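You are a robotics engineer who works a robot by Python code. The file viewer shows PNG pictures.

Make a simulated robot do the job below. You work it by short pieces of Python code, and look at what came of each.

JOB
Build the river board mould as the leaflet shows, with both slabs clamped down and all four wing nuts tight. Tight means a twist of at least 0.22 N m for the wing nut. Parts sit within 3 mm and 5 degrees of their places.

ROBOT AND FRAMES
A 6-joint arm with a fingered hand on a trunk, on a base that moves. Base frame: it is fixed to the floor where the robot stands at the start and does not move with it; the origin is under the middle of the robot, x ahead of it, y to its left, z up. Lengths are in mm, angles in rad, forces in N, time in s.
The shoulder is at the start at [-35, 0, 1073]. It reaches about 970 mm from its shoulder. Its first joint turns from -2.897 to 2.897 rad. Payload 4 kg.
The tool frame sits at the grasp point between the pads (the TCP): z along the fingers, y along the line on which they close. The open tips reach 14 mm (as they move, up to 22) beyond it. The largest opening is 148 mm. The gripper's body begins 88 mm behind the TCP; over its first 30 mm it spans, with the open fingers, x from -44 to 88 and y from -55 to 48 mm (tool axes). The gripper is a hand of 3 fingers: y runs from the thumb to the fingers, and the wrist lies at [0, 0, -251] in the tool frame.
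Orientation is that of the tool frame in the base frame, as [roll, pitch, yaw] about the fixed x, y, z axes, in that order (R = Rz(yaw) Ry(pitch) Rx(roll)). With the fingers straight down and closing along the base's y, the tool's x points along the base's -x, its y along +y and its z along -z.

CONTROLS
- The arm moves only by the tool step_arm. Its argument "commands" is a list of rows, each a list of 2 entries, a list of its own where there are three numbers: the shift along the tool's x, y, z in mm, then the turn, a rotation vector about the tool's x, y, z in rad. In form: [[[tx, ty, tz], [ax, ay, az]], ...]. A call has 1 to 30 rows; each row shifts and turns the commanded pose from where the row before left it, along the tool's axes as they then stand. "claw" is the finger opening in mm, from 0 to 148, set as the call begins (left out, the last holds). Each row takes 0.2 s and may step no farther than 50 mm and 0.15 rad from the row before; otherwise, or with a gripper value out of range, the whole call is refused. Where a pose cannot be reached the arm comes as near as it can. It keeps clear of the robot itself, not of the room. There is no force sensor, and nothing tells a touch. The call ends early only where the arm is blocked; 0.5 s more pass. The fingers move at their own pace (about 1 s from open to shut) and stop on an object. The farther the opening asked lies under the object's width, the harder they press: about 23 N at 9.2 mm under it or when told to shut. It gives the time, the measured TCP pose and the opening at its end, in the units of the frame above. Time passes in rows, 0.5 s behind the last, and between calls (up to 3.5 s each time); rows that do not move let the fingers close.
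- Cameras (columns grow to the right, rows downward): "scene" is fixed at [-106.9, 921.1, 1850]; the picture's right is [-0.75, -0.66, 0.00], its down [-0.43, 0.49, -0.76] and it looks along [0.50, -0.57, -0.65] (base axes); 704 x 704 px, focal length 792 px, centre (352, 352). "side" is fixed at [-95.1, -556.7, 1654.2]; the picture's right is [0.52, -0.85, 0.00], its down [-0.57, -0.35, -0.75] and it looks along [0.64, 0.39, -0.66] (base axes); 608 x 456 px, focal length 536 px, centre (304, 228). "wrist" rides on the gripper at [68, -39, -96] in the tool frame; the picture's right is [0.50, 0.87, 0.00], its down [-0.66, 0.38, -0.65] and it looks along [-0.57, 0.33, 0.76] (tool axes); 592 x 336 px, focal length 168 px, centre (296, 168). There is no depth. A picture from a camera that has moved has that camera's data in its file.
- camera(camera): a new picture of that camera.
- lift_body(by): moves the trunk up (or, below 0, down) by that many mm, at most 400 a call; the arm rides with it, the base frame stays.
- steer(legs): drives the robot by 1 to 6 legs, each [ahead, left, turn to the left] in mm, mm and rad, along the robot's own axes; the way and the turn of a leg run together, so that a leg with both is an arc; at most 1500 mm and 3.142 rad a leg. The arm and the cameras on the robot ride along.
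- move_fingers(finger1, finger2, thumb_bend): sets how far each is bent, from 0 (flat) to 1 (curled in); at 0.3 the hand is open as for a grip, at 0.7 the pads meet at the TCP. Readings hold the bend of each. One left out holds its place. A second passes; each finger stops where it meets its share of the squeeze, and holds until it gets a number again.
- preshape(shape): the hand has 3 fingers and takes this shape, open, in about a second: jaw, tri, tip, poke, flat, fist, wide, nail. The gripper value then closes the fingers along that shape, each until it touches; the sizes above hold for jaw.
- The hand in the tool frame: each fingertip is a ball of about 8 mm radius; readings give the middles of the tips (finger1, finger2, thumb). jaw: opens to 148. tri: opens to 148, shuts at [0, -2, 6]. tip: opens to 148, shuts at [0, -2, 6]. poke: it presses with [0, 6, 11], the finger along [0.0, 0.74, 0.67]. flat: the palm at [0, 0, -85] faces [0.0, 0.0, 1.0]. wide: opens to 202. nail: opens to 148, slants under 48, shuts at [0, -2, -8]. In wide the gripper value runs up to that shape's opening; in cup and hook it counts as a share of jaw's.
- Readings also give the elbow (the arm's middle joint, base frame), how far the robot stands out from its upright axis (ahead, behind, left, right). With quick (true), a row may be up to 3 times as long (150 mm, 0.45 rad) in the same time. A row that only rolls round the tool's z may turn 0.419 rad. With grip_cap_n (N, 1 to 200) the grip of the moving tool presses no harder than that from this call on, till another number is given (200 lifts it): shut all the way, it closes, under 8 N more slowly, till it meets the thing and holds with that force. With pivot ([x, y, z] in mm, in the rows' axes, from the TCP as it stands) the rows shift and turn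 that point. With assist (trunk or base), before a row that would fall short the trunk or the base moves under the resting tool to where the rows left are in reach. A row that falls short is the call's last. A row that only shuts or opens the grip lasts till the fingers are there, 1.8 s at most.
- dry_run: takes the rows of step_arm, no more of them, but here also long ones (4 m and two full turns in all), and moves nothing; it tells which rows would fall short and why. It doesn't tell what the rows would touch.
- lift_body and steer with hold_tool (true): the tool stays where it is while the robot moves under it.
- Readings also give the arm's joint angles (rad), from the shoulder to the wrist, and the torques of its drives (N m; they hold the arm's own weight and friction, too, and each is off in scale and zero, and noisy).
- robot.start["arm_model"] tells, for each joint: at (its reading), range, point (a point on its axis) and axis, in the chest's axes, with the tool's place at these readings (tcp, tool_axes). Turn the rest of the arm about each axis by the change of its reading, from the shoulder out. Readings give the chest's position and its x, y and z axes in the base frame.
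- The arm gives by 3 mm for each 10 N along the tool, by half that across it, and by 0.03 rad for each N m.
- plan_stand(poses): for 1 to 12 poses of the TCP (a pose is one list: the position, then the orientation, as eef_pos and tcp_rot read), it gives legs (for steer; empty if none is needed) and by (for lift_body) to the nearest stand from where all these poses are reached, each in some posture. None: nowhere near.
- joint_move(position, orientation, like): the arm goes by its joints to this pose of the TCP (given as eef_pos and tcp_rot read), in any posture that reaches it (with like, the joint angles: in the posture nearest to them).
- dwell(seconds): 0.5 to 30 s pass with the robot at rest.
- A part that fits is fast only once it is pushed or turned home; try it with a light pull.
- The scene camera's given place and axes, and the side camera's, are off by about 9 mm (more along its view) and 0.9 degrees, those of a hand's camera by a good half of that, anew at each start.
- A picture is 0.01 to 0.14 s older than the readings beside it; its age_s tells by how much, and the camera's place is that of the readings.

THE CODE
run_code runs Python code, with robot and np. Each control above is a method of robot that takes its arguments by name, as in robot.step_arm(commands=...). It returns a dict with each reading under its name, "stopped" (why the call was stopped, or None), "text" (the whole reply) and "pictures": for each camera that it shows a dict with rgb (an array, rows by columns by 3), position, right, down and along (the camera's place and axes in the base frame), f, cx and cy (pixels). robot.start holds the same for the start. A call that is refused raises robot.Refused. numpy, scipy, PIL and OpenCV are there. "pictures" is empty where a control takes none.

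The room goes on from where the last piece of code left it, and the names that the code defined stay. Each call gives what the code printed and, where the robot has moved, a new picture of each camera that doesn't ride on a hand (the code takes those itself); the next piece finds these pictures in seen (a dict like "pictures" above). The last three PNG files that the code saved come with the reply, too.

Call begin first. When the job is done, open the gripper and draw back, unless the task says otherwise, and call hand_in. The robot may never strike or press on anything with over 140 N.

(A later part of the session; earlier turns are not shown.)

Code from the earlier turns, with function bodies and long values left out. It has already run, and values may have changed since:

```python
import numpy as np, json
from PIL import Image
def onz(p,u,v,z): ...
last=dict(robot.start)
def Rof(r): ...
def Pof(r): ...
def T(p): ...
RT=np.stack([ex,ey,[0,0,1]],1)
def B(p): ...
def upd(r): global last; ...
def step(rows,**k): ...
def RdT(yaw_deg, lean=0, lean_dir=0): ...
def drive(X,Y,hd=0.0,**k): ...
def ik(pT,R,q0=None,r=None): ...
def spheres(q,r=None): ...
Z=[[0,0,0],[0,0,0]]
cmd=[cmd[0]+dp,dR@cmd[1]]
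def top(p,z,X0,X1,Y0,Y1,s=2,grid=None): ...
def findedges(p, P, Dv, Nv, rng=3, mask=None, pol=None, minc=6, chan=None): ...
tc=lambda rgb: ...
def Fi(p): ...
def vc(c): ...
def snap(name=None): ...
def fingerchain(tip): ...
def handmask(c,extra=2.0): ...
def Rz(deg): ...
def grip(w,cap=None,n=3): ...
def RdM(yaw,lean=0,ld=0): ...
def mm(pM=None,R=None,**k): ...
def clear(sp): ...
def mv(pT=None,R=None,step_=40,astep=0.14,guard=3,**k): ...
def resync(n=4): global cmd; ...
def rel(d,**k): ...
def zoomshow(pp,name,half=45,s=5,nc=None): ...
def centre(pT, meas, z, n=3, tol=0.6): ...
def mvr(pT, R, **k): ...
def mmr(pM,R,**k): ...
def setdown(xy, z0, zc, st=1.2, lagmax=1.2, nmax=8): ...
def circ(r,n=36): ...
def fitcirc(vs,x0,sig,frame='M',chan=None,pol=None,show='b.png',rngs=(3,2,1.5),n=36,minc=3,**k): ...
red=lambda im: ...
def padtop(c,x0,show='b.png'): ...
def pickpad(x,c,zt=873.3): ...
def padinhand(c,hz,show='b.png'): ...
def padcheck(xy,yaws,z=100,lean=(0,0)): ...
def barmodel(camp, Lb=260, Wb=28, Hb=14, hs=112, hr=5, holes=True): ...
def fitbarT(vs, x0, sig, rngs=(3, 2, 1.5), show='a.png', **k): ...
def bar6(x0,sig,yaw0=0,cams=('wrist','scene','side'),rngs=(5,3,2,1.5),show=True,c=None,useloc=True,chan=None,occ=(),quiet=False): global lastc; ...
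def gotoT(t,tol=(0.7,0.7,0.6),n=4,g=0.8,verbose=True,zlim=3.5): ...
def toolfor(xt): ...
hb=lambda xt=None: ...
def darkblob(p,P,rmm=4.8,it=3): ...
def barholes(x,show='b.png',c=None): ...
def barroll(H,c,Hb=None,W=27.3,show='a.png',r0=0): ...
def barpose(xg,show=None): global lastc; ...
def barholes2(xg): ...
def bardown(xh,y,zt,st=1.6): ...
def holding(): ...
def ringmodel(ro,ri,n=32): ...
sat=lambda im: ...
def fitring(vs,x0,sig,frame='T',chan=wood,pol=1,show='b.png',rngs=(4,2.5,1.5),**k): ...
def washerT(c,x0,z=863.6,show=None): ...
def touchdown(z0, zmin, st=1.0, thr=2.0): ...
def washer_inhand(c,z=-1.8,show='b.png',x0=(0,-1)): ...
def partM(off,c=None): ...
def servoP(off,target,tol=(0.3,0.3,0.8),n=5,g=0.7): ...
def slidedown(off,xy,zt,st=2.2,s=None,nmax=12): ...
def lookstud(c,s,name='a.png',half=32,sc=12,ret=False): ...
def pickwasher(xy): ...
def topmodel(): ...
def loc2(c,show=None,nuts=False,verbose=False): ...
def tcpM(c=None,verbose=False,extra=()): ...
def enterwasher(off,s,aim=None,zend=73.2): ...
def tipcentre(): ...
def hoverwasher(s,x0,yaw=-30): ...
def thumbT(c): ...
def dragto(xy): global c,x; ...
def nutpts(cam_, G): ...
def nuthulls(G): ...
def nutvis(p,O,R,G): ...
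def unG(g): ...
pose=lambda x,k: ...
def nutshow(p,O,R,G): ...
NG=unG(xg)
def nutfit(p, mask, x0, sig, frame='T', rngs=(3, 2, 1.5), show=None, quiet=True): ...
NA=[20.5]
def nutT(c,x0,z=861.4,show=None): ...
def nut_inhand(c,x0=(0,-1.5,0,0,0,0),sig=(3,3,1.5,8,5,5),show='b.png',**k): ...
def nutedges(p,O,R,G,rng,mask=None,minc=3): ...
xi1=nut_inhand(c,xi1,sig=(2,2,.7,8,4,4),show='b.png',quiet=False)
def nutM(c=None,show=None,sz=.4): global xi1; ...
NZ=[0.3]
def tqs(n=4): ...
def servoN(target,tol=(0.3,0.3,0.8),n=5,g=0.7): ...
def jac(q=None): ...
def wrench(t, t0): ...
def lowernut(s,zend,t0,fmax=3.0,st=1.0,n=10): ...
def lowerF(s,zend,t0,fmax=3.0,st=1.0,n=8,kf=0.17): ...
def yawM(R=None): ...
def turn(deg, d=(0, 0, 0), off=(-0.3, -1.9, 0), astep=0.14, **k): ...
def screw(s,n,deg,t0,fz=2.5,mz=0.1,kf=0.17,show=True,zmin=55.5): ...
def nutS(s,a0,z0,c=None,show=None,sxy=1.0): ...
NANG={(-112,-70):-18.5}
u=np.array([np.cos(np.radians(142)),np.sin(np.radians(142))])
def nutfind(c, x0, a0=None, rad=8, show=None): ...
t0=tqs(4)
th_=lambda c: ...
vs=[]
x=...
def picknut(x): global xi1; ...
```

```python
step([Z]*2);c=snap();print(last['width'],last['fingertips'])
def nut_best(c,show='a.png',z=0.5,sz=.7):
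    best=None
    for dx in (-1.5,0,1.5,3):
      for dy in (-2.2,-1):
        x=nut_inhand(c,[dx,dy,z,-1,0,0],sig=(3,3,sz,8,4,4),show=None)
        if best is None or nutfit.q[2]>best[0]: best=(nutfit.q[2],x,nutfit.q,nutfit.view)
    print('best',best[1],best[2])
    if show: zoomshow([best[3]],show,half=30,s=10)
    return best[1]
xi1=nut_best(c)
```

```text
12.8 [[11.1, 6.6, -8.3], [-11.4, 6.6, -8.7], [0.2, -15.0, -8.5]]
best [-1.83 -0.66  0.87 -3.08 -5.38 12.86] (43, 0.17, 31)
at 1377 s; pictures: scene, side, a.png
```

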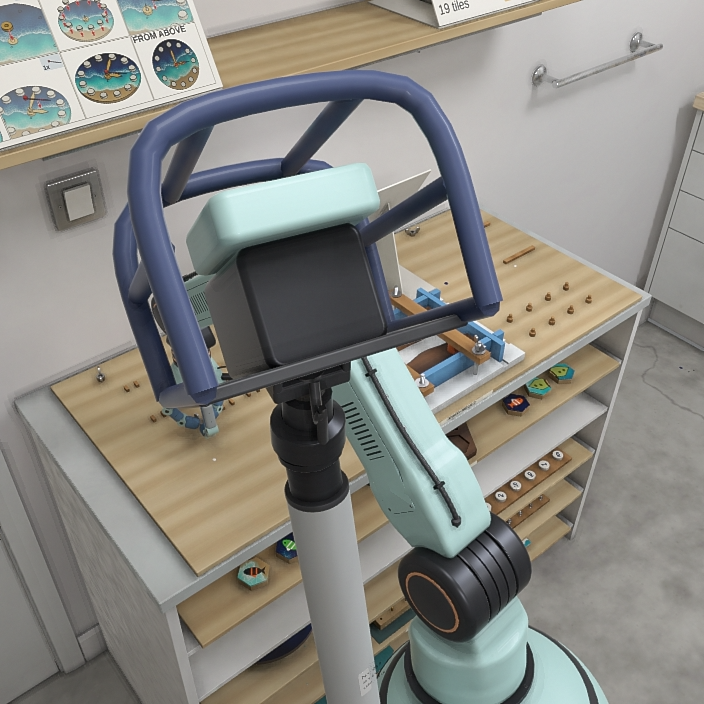

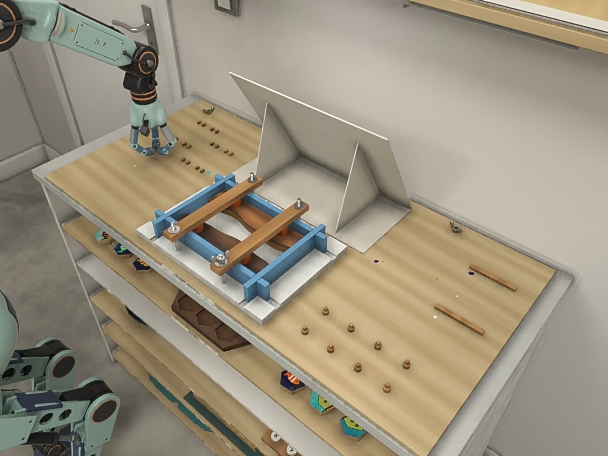

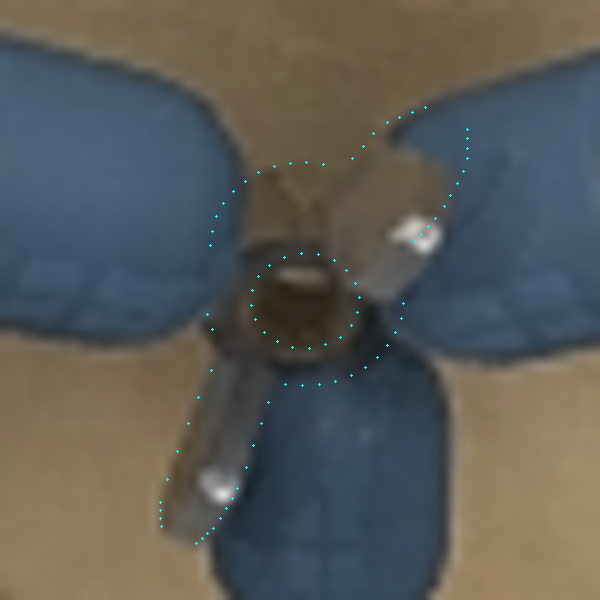

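```python
def nutedges(p,O,R,G,rng,mask=None,minc=2.5):
    cam0=(p['position']-O)@R;P,D,N,own=nutpts(cam0,G);ok=nutvis(p,O,R,G);out=[]
    hi=(own>1)&(P[:,2]>10.5);hub=(own==1)&(P[:,2]>5)
    for sel,mk_,rg in ((ok&(own==0),None,min(rng,1.8)),(ok&hi,None,rng),(ok&(own>0)&~hi,mask,rng)):
        if sel is None or (NOHOLE[0] and (own[sel]==0).all()): continue
        ii=np.where(sel)[0]
        if len(ii)==0: continue
        i,uv,n=findedges(p,O+P[ii]@R.T,D[ii]@R.T,N[ii]@R.T,rg,mk_,pol=None,minc=minc);out.append((ii[i],uv,n))
    return cam0,np.concatenate([o[0] for o in out]).astype(int),np.vstack([o[1] for o in out]),np.vstack([o[2] for o in out])
NOHOLE=[False]
xa=nut_inhand(c,[-0.3,-1.5,0.6,-1,0,0],sig=(2,2,.5,8,2,2),show=None,quiet=False,rngs=(2,1.5,1.5));va=nutfit.view
xi1=nut_best(c,show=None,z=.6,sz=.5)
zoomshow([va,(tc(c['rgb']),nutshow(tc(None),np.array([-0.3,-1.5,.6]),np.diag([1.,-1,-1])@Rz(-1),NG)[1])],'a.png',half=30,s=10)
```

```text
nut [-0.82 -0.88  0.04 -0.86 -3.25  1.09] sd [0.39 0.21 0.42 0.24 0.59 0.67] (50, 0.19, 35)
best [-0.75 -0.58  0.47 -0.94 -4.74  2.94] (50, 0.19, 38)
at 1377 s; pictures: a.png
```

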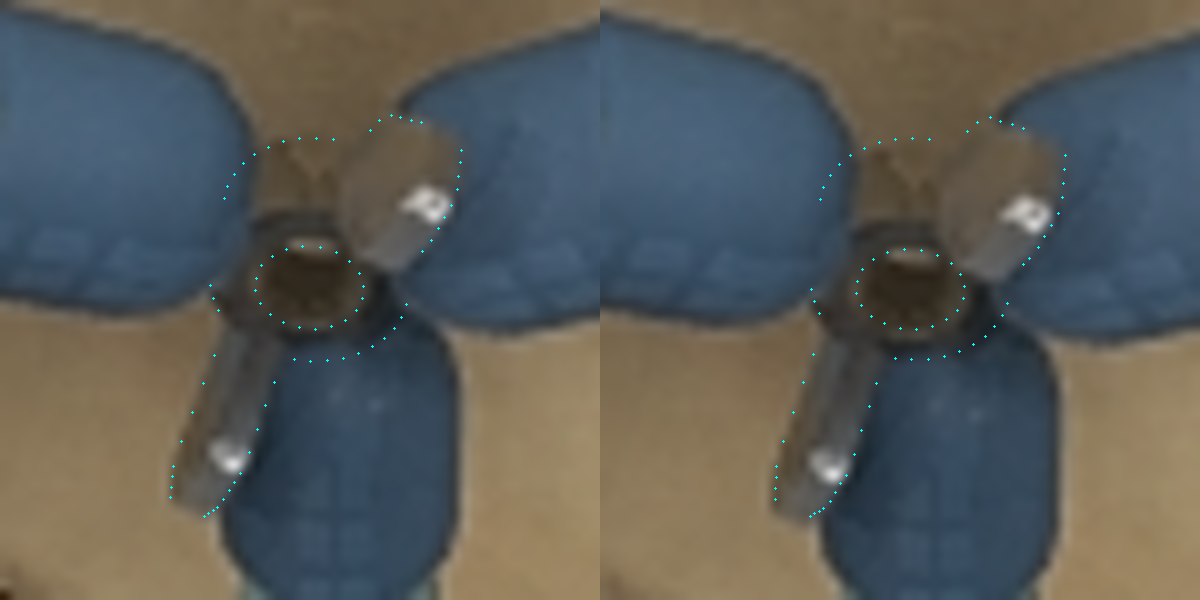

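```python
xi1=np.array([-0.3,-1.5,.6,-1,0,0])
mv([600,470,940],step_=20,quiet=True); mv([520,440,1020],RdT(20),step_=30,quiet=True)
drive(110,90); resync()
def hovernut(s,yaw):
    global xi1
    mmr([s[0],s[1],120],RdM(yaw),step_=25,quiet=True);mm([s[0],s[1],92],step_=10,quiet=True)
    p,c=tcpM();print(p,last['width'],last['fingertips']);xi1=nut_inhand(c,[-0.3,-1.7,.5,-1,0,0],sig=(2,2,.5,8,2,2),show='b.png',quiet=False,rngs=(2,1.5,1.5))
    lookstud(c,s,half=45,sc=8)
hovernut((112,-70),55)
```

```text
base [112.48, 88.962, -0.0] None
t 1383.4 T [ 521.8   88.2 1016.6] z-axis [0.002, -0.003, -1.0] yaw 18.9 w 12.4 q [0.003, 0.066, 0.0, 1.831, -0.002, 1.063, -1.899] stopped None
resync [-1.    0.13  0.18  0.51  0.25 -3.03] [0.56 0.74 0.45 2.31 1.21 1.94]
[113.17 -68.54  91.72] 12.9 [[11.3, 5.9, -9.4], [-11.8, 6.6, -9.8], [-0.2, -15.4, -8.1]]
nut [-1.24 -1.74  0.51 -0.8  -0.37  0.23] sd [0.36 0.15 0.39 0.22 0.49 0.55] (54, 0.1, 52)
at 1390 s; pictures: scene, side, b.png, a.png
```

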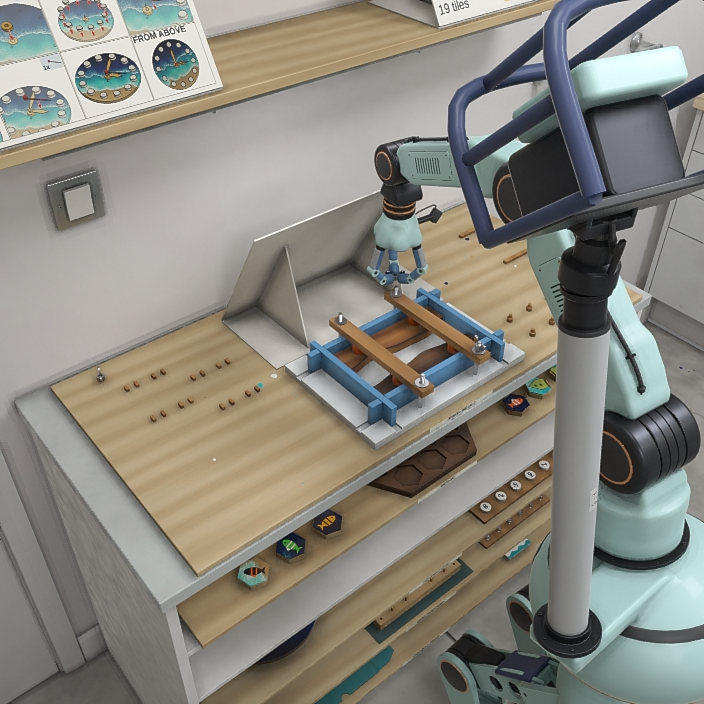

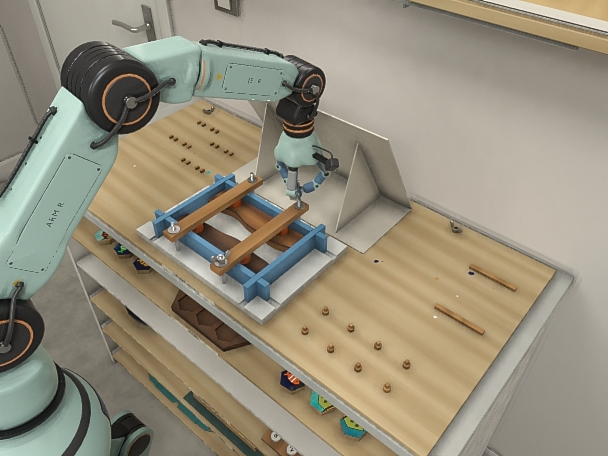

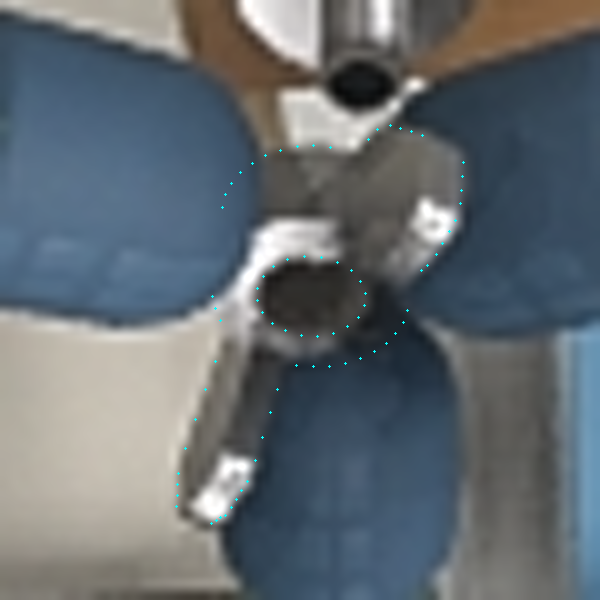

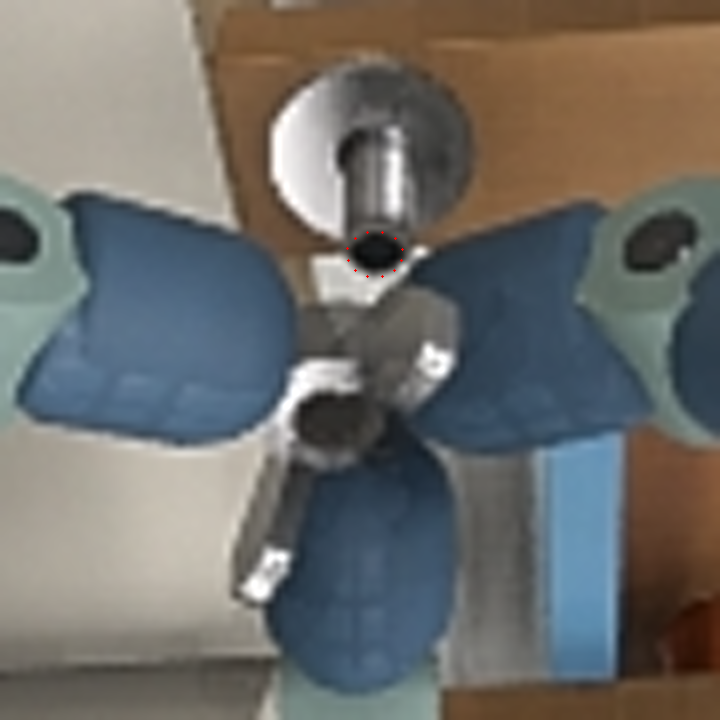

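```python
def nutM(c=None,show=None,sz=.35):
    global xi1
    p,c=tcpM(c);xi1=nut_inhand(c,np.r_[xi1[:2],NZ[0],xi1[3],0,0],sig=(2,2,sz,8,1.2,1.2),show=show,rngs=(2,1.5))
    return Fi(c['v'][0]+c['v'][1]@xi1[:3]),c
NZ[0]=0.5;s=(112,-70)
p,c=servoN([112,-70,78.5]);t0=tqs(6)
p,c,w=lowernut(s,73.5,t0,n=7)
if w[2]<3: p,c,w=lowerF(s,58,t0,fmax=3.0,n=12,st=1.3)
```

```text
nut [115.33 -68.49  91.18] inhand [-1.26 -1.75  0.52 -0.8  -0.29  0.24]
  nut [111.21 -70.79  79.  ] inhand [-1.12 -1.78  0.43 -0.74 -0.29  0.03]
  nut [112.16 -70.21  78.88] inhand [-1.03 -1.91  0.38 -0.7  -0.02  0.23]
  nut [112.15 -70.26  77.89] cmdz 78.0 F [-0.02 -0.23  0.37 -0.01] inhand [-0.98 -1.93  0.34 -0.71  0.02  0.15] 12.9
  nut [112.22 -70.44  76.23] cmdz 77.0 F [-0.13 -0.1   0.3  -0.02] inhand [-0.82 -2.    0.28 -0.74  0.01  0.35] 12.6
  nut [112.25 -70.56  75.18] cmdz 76.0 F [-0.18 -0.08  0.65 -0.03] inhand [-0.72 -2.11  0.27 -0.7   0.28  0.47] 12.6
  nut [111.27 -69.89  74.2 ] cmdz 75.0 F [-0.2  -0.04  0.48 -0.  ] inhand [-0.74 -2.    0.32 -0.75 -0.05  0.52] 12.6
  nut [111.54 -70.01  73.11] cmdz 74.0 F [-0.14 -0.11  0.16 -0.02] inhand [-0.71 -2.22  0.29 -0.69  0.66  0.45] 12.6
  nut [112.16 -69.25  72.11] cmd [109.17 -70.37  72.67] F [-0.11 -0.12  0.36 -0.05] inhand [-0.78 -2.14  0.32 -0.76  0.47  0.51] 12.6
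  nut [111.38 -69.24  70.87] cmd [109.15 -70.39  71.37] F [ 1.12 -0.01  0.84 -0.  ] inhand [-0.97 -2.35  0.45 -0.67  1.15  0.78] 13.0
  nut [111.4  -69.46  69.95] cmd [109.34 -70.39  70.07] F [ 0.14 -0.27  0.47  0.01] inhand [-0.81 -2.34  0.33 -0.8   0.76  1.01] 13.0
  nut [112.01 -68.78  68.6 ] cmd [109.37 -70.44  68.77] F [-0.23 -0.64  0.45 -0.  ] inhand [-0.8  -2.28  0.38 -0.93  0.79  1.02] 13.0
  nut [112.88 -69.68  66.53] cmd [109.33 -70.55  67.47] F [-0.45 -0.11  0.26 -0.02] inhand [-0.79 -2.41  0.52 -0.77  1.37  0.68] 13.0
  nut [112.26 -70.3   65.54] cmd [109.25 -70.57  66.17] F [-0.16  0.33  0.43  0.01] inhand [-0.9  -2.4   0.44 -0.75  1.32  0.75] 13.0
  nut [112.17 -70.3   64.65] cmd [109.22 -70.51  64.87] F [-0.45  0.1   0.36 -0.01] inhand [-0.84 -2.35  0.34 -0.74  0.99  0.7 ] 13.0
  nut [112.1  -69.87  63.45] cmd [109.15 -70.5   63.57] F [-0.24  0.71  0.39 -0.02] inhand [-0.97 -2.21  0.49 -0.58  0.73  0.77] 12.6
  nut [111.87 -69.82  61.75] cmd [109.1  -70.37  62.27] F [ 0.63  0.7  -0.15 -0.02] inhand [-0.68 -2.38  0.34 -0.69  0.36  0.46] 12.6
  nut [112.1  -69.16  60.97] cmd [109.21 -70.26  60.97] F [ 0.57  0.31  2.71 -0.01] inhand [-1.26 -2.2   0.59 -0.84  0.66  0.54] 13.1
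  nut [111.98 -69.41  60.87] cmd [109.31 -70.2   59.67] F [ 0.49  0.14  3.78 -0.  ] inhand [-0.98 -2.27  0.43 -0.71  0.81 -0.02] 13.2
at 1419 s; pictures: scene, side, a.png
```

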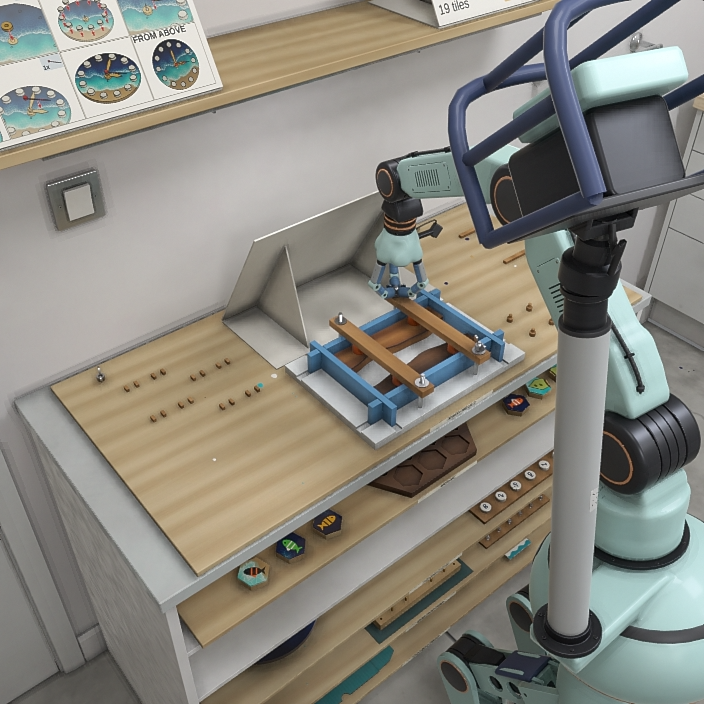

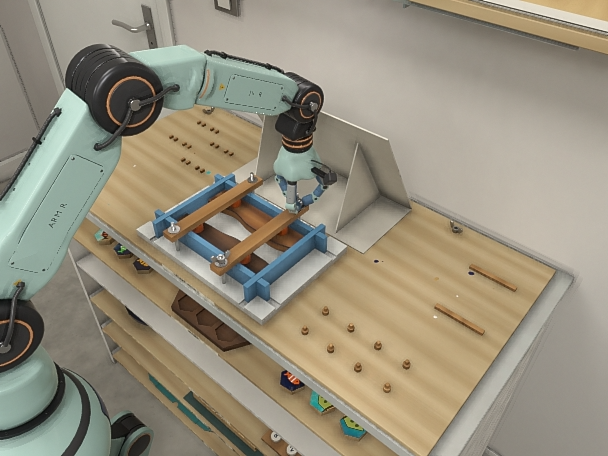

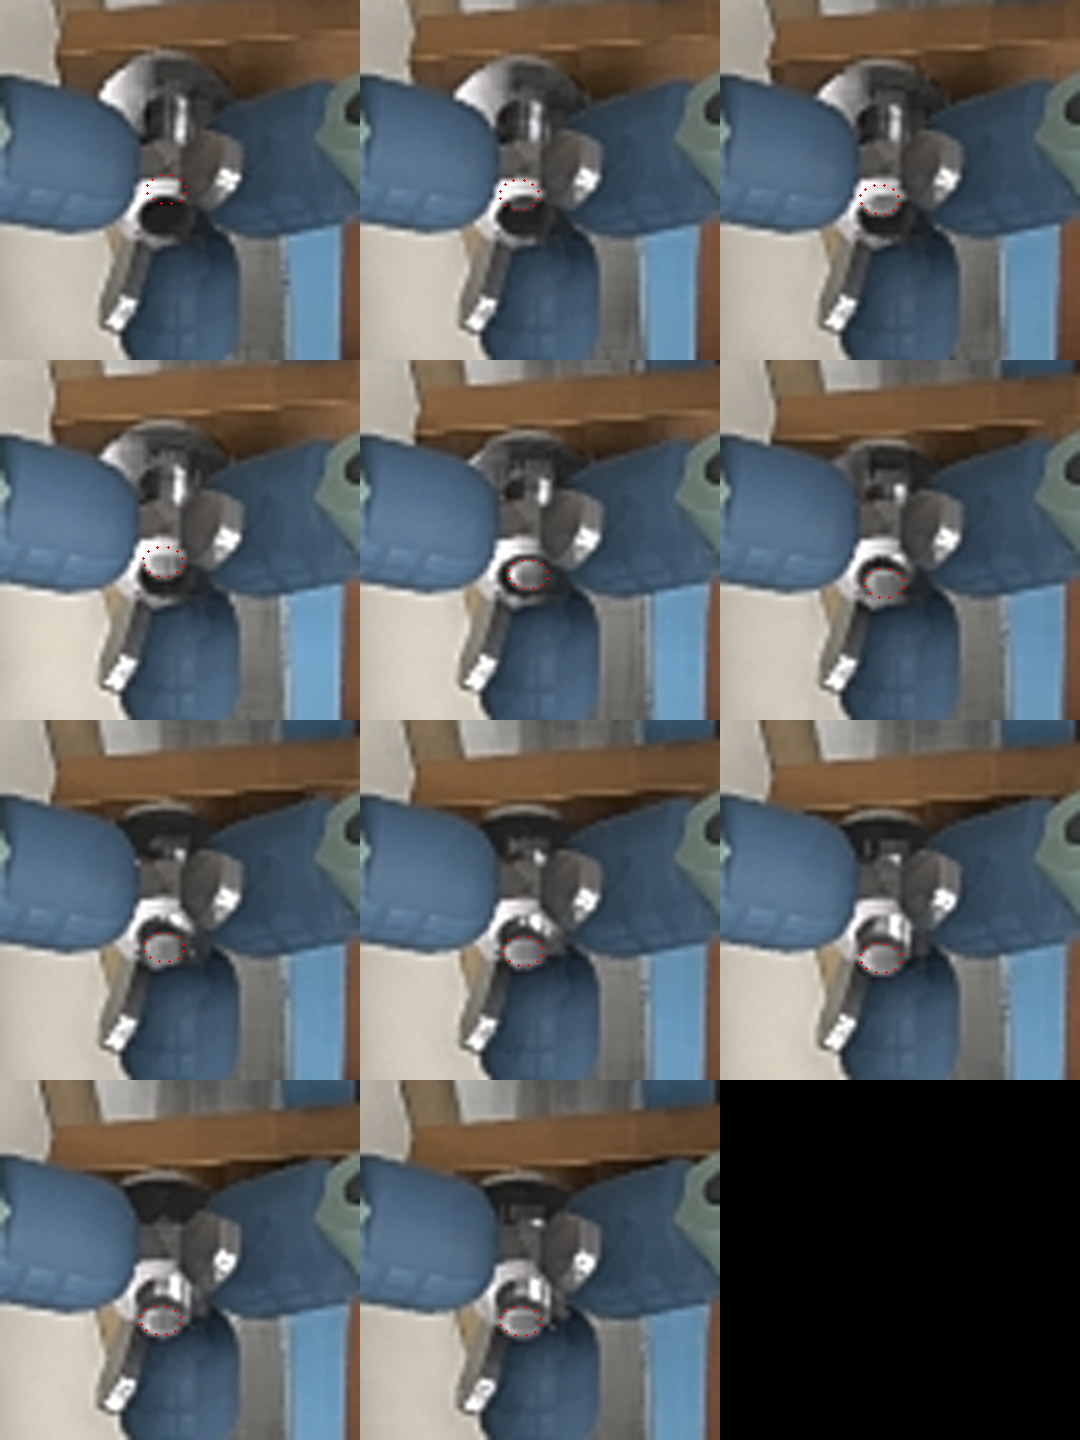

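```python
NOHOLE[0]=True
p,c,w=screw(s,6,32,t0)
print(last['joint angles'])
for k in range(3):
    rel([0,0,0.9],step_=2);w=wrench(tqs(3),t0);p,c=nutM();print(p,Fi(cmd[0]),w,xi1)
    if w[2]<-2.0: break
```

```text
yaw 23 nut [113.67 -69.76  60.29] cmd [110.15 -69.43  59.85] F [-0.27  1.1   3.87  0.02] inhand [ 0.27 -2.32  0.3   1.57] 13.1
  yaw -9 nut [113.94 -71.33  59.92] cmd [111.13 -68.96  60.06] F [-0.08  0.57  3.87 -0.  ] inhand [ 0.29  1.05 -0.81  1.48] 13.0
  yaw -41 nut [111.95 -71.78  60.5 ] cmd [112.13 -69.15  60.26] F [ 1.41 -0.65  0.75  0.03] inhand [ 0.49  1.14 -0.97  0.79] 12.5
  yaw -73 nut [111.16 -72.49  60.52] cmd [113.08 -70.05  60.  ] F [ 1.47 -0.8   1.64  0.03] inhand [ 0.38  3.04 -0.71  2.11] 12.0
  yaw -105 nut [110.57 -72.18  60.4 ] cmd [113.51 -71.23  59.87] F [ 1.04 -1.07  1.97  0.  ] inhand [ 0.29  3.41 -1.16  2.76] 12.1
  yaw -137 nut [109.89 -70.54  60.22] cmd [113.29 -72.39  59.79] F [ 2.73 -3.15  0.43  0.04] inhand [ 0.31  2.99 -0.02  1.48] 12.4
[0.133, 0.522, 0.0, 1.333, 0.03, 1.108, 0.667]
[110.22 -70.26  60.72] [113.29 -72.39  60.69] [ 0.94 -1.63 -1.02  0.02] [-2.56 -3.04  0.48  2.77 -0.69  0.97]
[110.81 -69.57  61.11] [113.29 -72.39  61.59] [ 2.66 -2.52 -2.15  0.05] [-1.65 -2.9   0.48  3.44 -1.   -0.12]
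at 1436 s; pictures: scene, side, a.png
```

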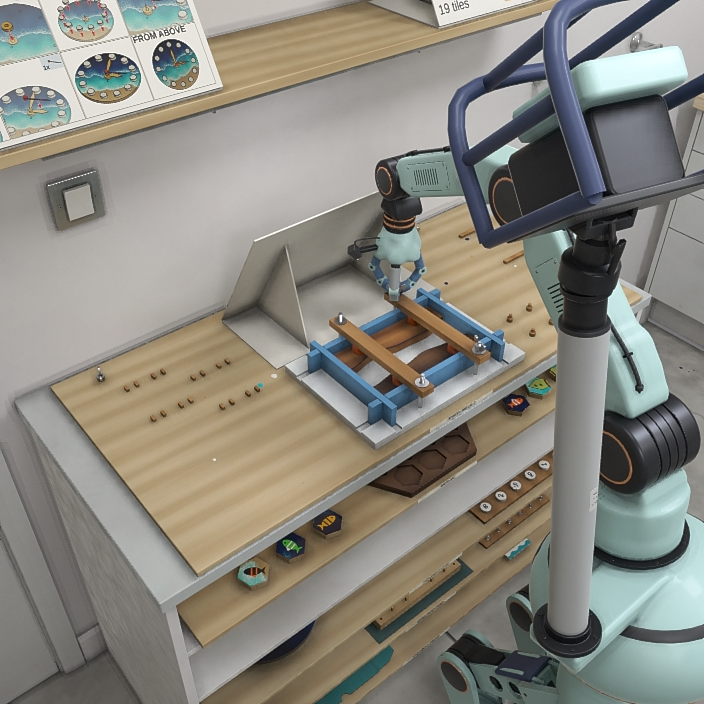

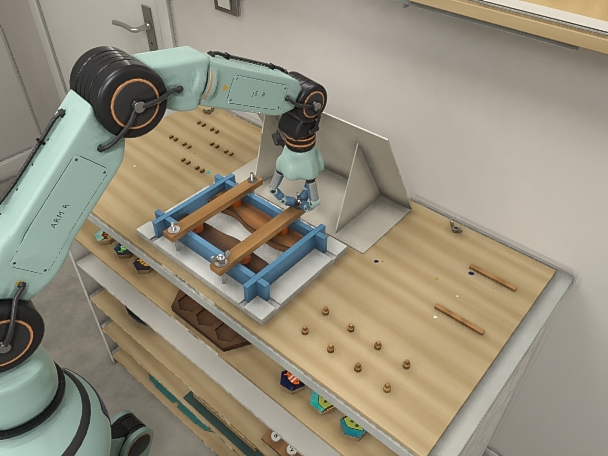

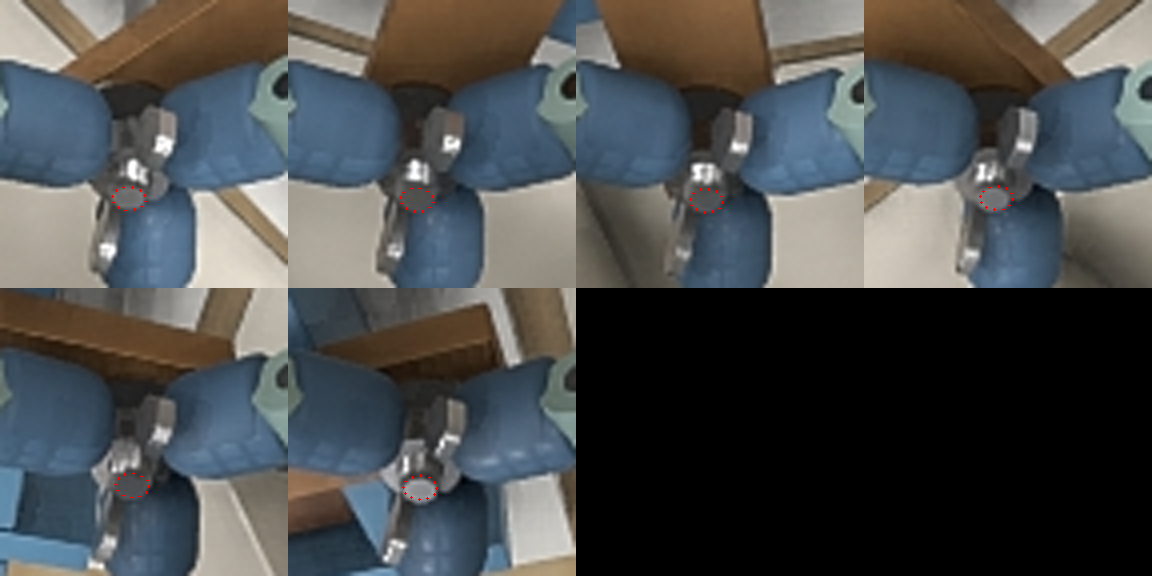

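```python
def nutS(s,a0,z0,c=None,show=None,sxy=.6,da=(-12,-6,0,6,12),sz=2):
    p,c=tcpM(c);best=None;m=handmask(c,1);NOHOLE[0]=True
    for d in da:
        x=nutfit(vc(c),m,[s[0],s[1],z0,a0+d,0,0],[sxy,sxy,sz,8,.4,.4],frame='M',rngs=(2.5,1.5))
        if best is None or nutfit.q[2]>best[0]: best=(nutfit.q[2],x,nutfit.q,nutfit.view)
    NOHOLE[0]=False;nutfit.q=best[2];nutfit.view=best[3]
    if show: zoomshow([best[3]],show,half=30,s=10)
    return best[1],c
grip(46,200);rel([0,0,4],step_=4)
x,c=nutS(s,-137+10,60.3,show='a.png');print(x,nutfit.q);NANG[s]=x[3]
rel([0,0,35],step_=10);c=snap('b.png')
```

```text
grip 47.7 [[27.5, 16.2, -7.2], [-26.6, 16.0, -8.5], [0.2, -30.8, -8.0]] 
[ 111.87  -70.03   62.31 -141.      0.34    0.02] (52, 0.14, 40)
at 1439 s; pictures: scene, side, a.png, b.png
```

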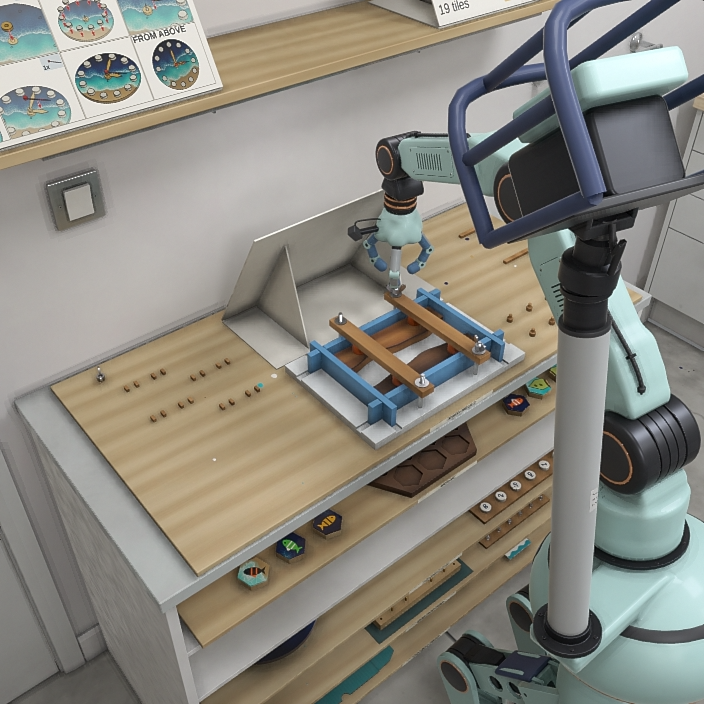

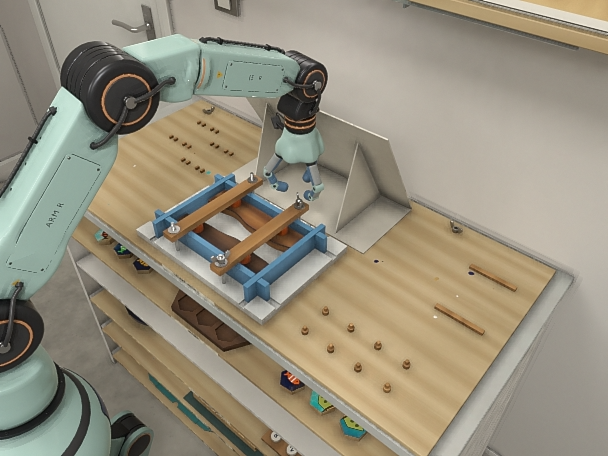

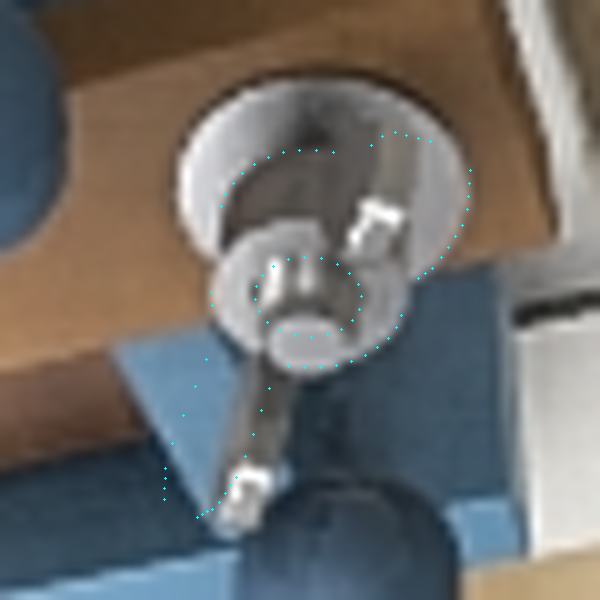

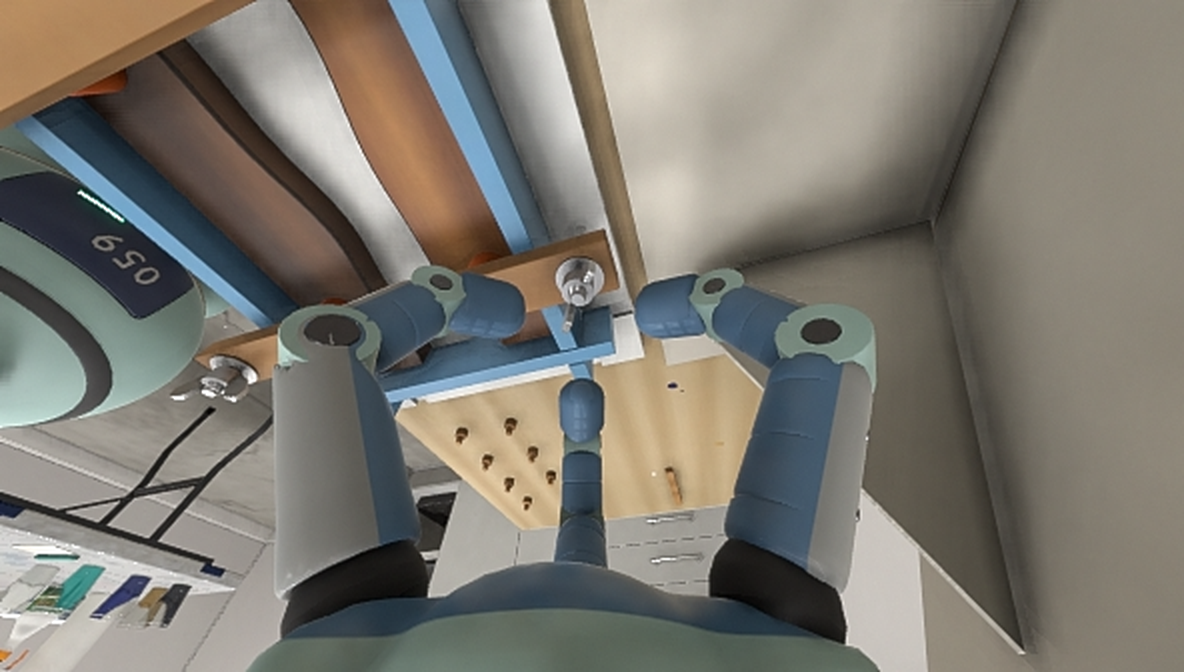

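```python
NANG[(112,-70)]=-127
mmr([80,-70,140],RdM(-100),quiet=True);mvr([520,90,1020],RdT(-30),quiet=True)
drive(116,570);resync()
upd(robot.preshape(shape='jaw'));grip(70,200)
mv([700,570,960],RdT(-30,10,0),quiet=True);mv([845,560,915],RdT(-30,26,0));c=snap('b.png')
x=nutfind(c,[872,558],show=None);print(x,nutfit.q)
Image.fromarray(top(vc(c),862,700,940,440,700,s=3,grid=20)).save('a.png')
```

```text
base [113.321, 582.049, 0.007] None
t 1448.1 T [ 521.7  583.5 1021.7] z-axis [0.001, 0.0, -1.0] yaw -30.0 w 47.5 q [-0.003, 0.059, 0.0, 1.826, -0.002, 1.075, -1.04] stopped None
resync [-0.7  -1.5  -0.48  0.06 -0.64  1.85] [0.62 0.27 0.59 1.52 1.6  2.76]
grip 69.5 [[36.8, 20.4, 5.7], [-36.7, 20.5, 5.2], [-0.5, -43.2, 5.8]] 
mv [845. 560. 915.] err [0.66 2.06 1.5 ] [-3.37  2.64  1.43] w 70.1 q [0.03, 0.77, 0.0, 1.0, 0.03, 0.74, -1.09] 
[869.7  556.77 861.41 -38.14   0.01   0.02] (62, 0.33, 33)
at 1458 s; pictures: scene, side, b.png, a.png
```

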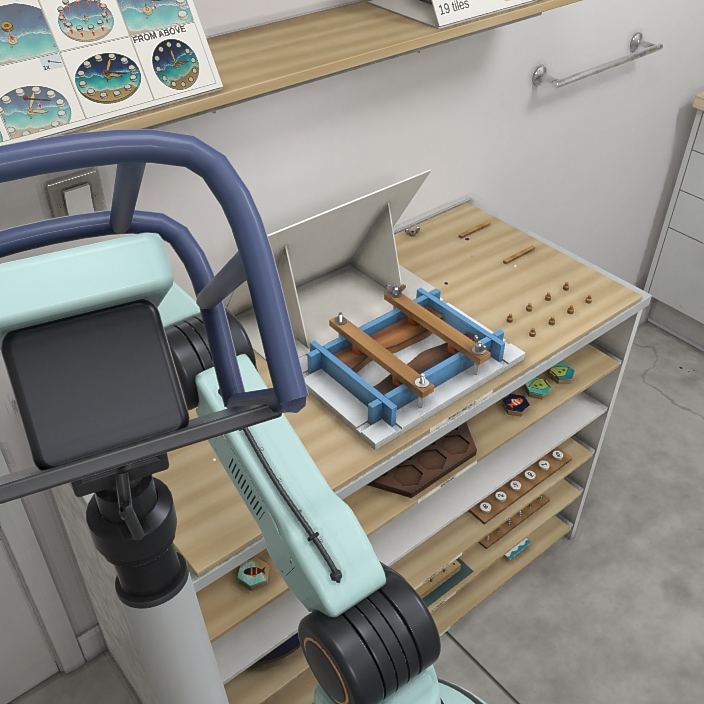

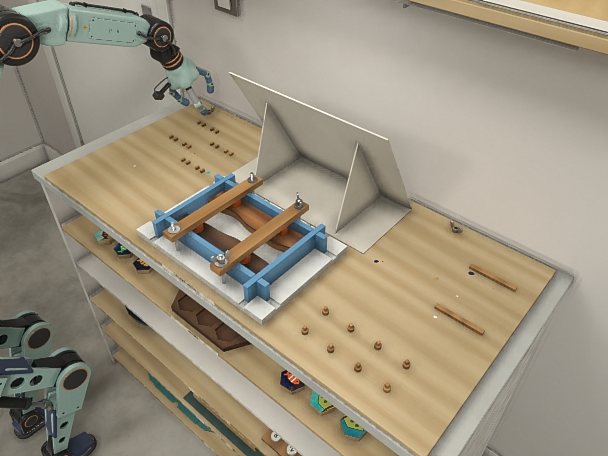

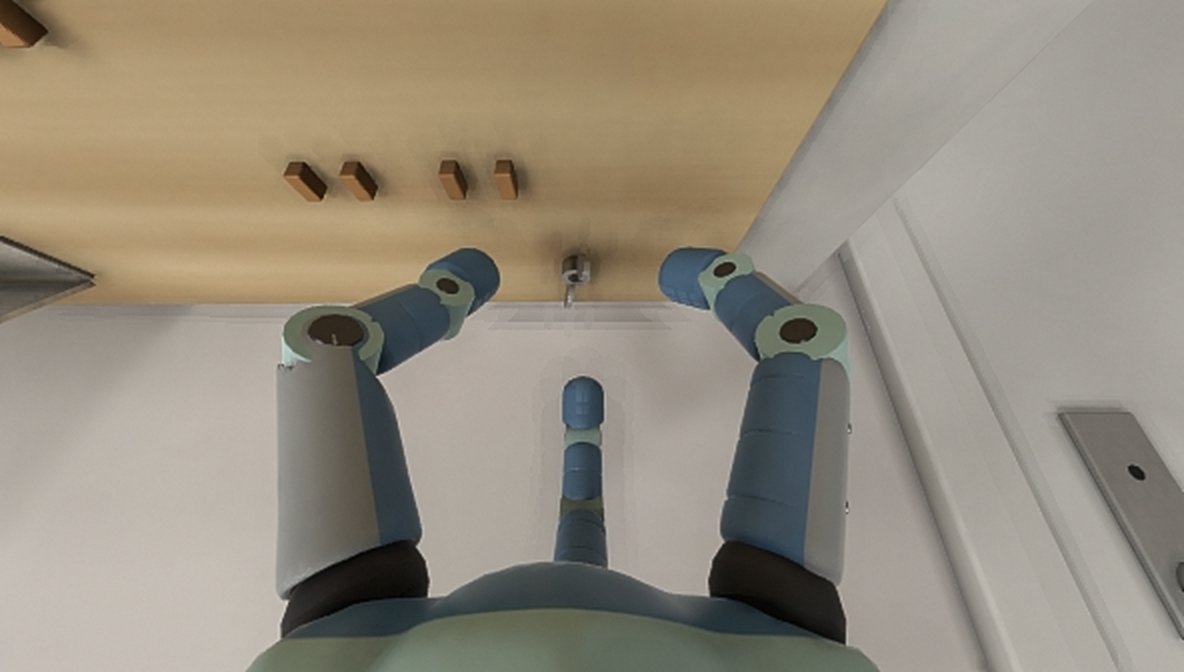

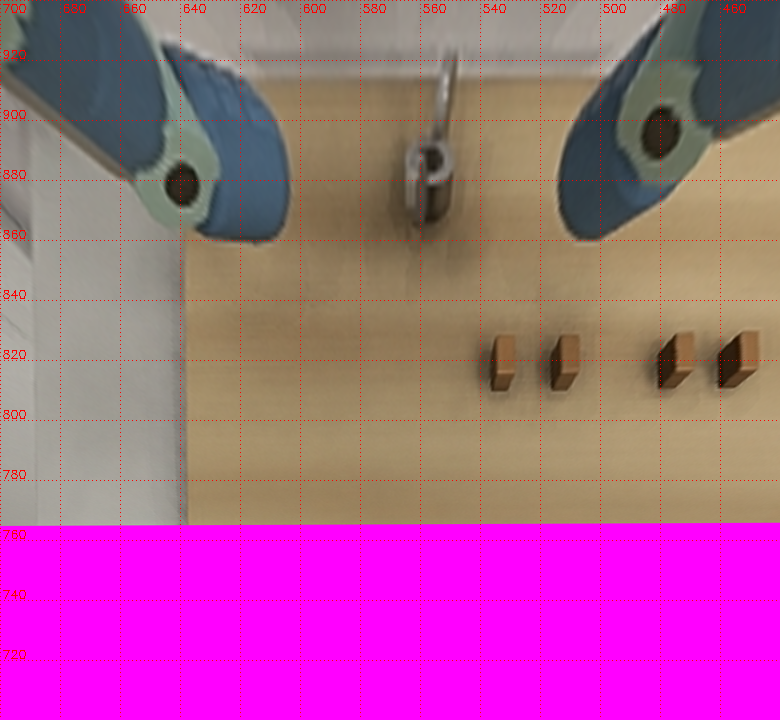

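```python
NA[0]=-8;x=nutT(c,[873,557]);x=nutT(c,x,show='a.png');print(x,nutfit.q)
print({k:v for k,v in last.items() if 'bend' in k or 'finger' in k})
for b in (0.55,0.6,0.65):
    r=upd(robot.move_fingers(finger1=b,thumb_bend=b,finger2=0.55));print(b,r['fingertips'],{k:v for k,v in r.items() if 'bend' in k},r['width'])
for l in (18,20,22,24,26):
    q,e=ik(np.array([882,557,873.]),RdT(-38,l,0),np.array(last['joint angles']));print(l,round(e,1),q,clear(spheres(q)))
```

```text
[873.74 557.42 861.4  -18.47  -0.06   0.01] (51, 0.09, 44)
{'bend': [0.51, 0.51, 0.51], 'fingertips': [[36.8, 20.4, 5.7], [-36.7, 20.5, 5.2], [-0.5, -43.2, 5.8]]}
0.55 [[31.1, 17.6, 6.8], [-31.4, 18.0, 6.1], [-0.1, -35.7, 6.1]] {'bend': [0.55, 0.55, 0.55]} 47.4
0.6 [[24.2, 13.4, 5.8], [-31.4, 18.0, 6.1], [0.2, -27.1, 6.7]] {'bend': [0.6, 0.55, 0.6]} 31.3
0.65 [[15.3, 9.3, 6.2], [-31.4, 18.0, 6.1], [-0.7, -17.1, 6.0]] {'bend': [0.65, 0.55, 0.65]} 14.8
18 7.8 [ 0.04  1.2   0.    0.21  0.02  1.22 -0.94] {'card': (209, 'fore'), 'wall': (19, 'hand-55'), 'shelf': (200, 'hand-251')}
20 1.3 [ 0.04  1.21  0.    0.21  0.02  1.19 -0.94] {'card': (209, 'fore'), 'wall': (15, 'hand-55'), 'shelf': (201, 'hand-251')}
22 0.0 [ 0.04  1.08  0.    0.48  0.02  1.02 -0.95] {'card': (209, 'fore'), 'wall': (15, 'hand-55'), 'shelf': (196, 'fore')}
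24 0.0 [ 0.04  1.02  0.    0.62  0.03  0.91 -0.95] {'card': (209, 'hand-251'), 'wall': (17, 'hand-55'), 'shelf': (191, 'fore')}
26 0.0 [ 0.04  0.97  0.    0.72  0.03  0.82 -0.96] {'card': (208, 'hand-251'), 'wall': (19, 'hand-55'), 'shelf': (189, 'fore')}
at 1461 s; pictures: scene, side, a.png
```

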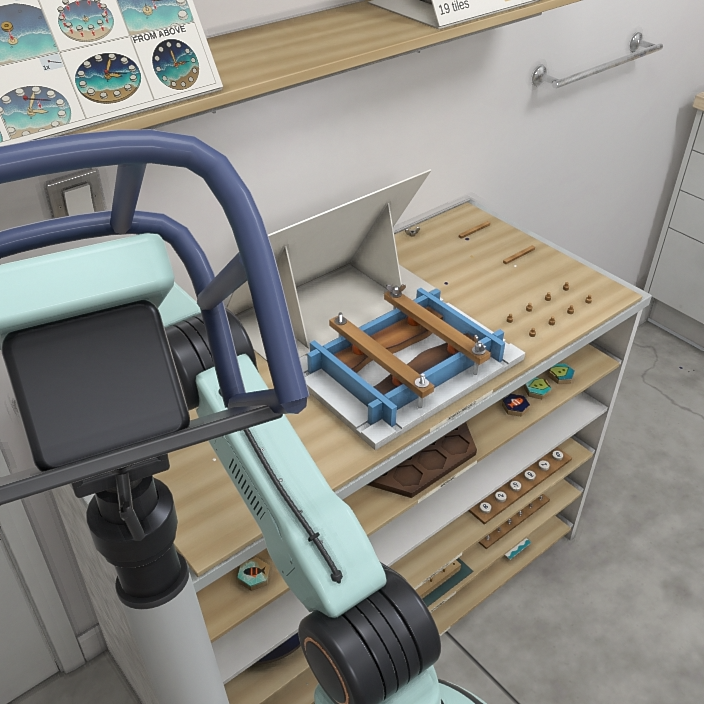

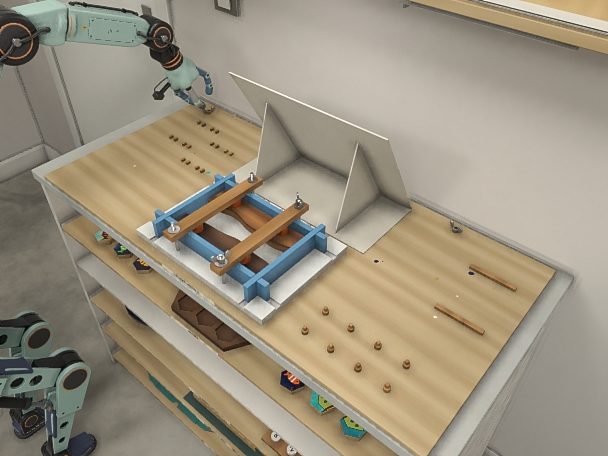

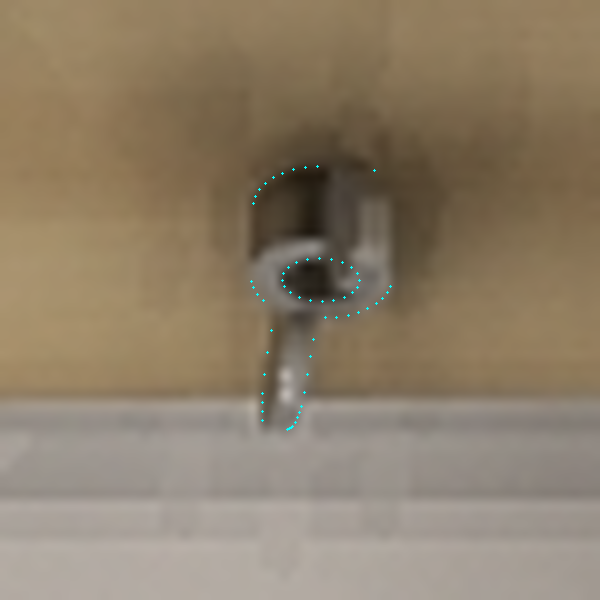

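```python
PP=np.array([6.93,-4,6.])
def pinchT(c): return T(c['m'][0]+c['m'][1]@PP)
def gopinch(t,R,**k): return mv(np.array(t)-(RT.T@R)@PP,R,**k)
def fingclear():
    out=[]
    for t in last['fingertips']:
        for pt,rad in zip(fingerchain(t)[:3],(9,10,12)):
            q=T(Pof(last)+Rof(last)@pt);out.append((round(927+0.0132*(690-q[1])-q[0]-rad),round(q[2]-861.4-rad)))
    return out
step([Z],grip_cap_n=5)
upd(robot.move_fingers(finger1=.61,thumb_bend=.61,finger2=0.6));print(last['fingertips'])
Rp=RdT(-48.5,30,-18.5)
gopinch([862,561,905],Rp,step_=15);gopinch([873.7,557.4,886],Rp,step_=8);c=snap('b.png');x=nutT(c,x,show='a.png');print(x,nutfit.q,pinchT(c),fingclear())
```

```text
[[21.2, 12.4, 6.1], [-24.3, 14.4, 6.2], [0.5, -25.1, 5.6]]
mv [865.7 559.8 914.2] err [1.38 1.58 0.3 ] [ 0.26 -3.86  4.62] w 27.7 q [-0.03, 0.83, 0.0, 0.92, -0.26, 0.73, -0.54] 
mv [877.4 556.2 895.2] err [1.35 1.13 0.8 ] [ 2.63 -2.02  3.62] w 27.7 q [-0.02, 0.89, 0.0, 0.84, -0.26, 0.74, -0.56] 
[872.21 558.03 861.39 -18.5   -0.02   0.13] (57, 0.16, 44) [874.92 558.33 886.67] [(41, 14), (50, 26), (64, 44), (16, 34), (16, 53), (11, 86), (56, 14), (70, 26), (96, 44)]
at 1464 s; pictures: scene, side, b.png, a.png
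```

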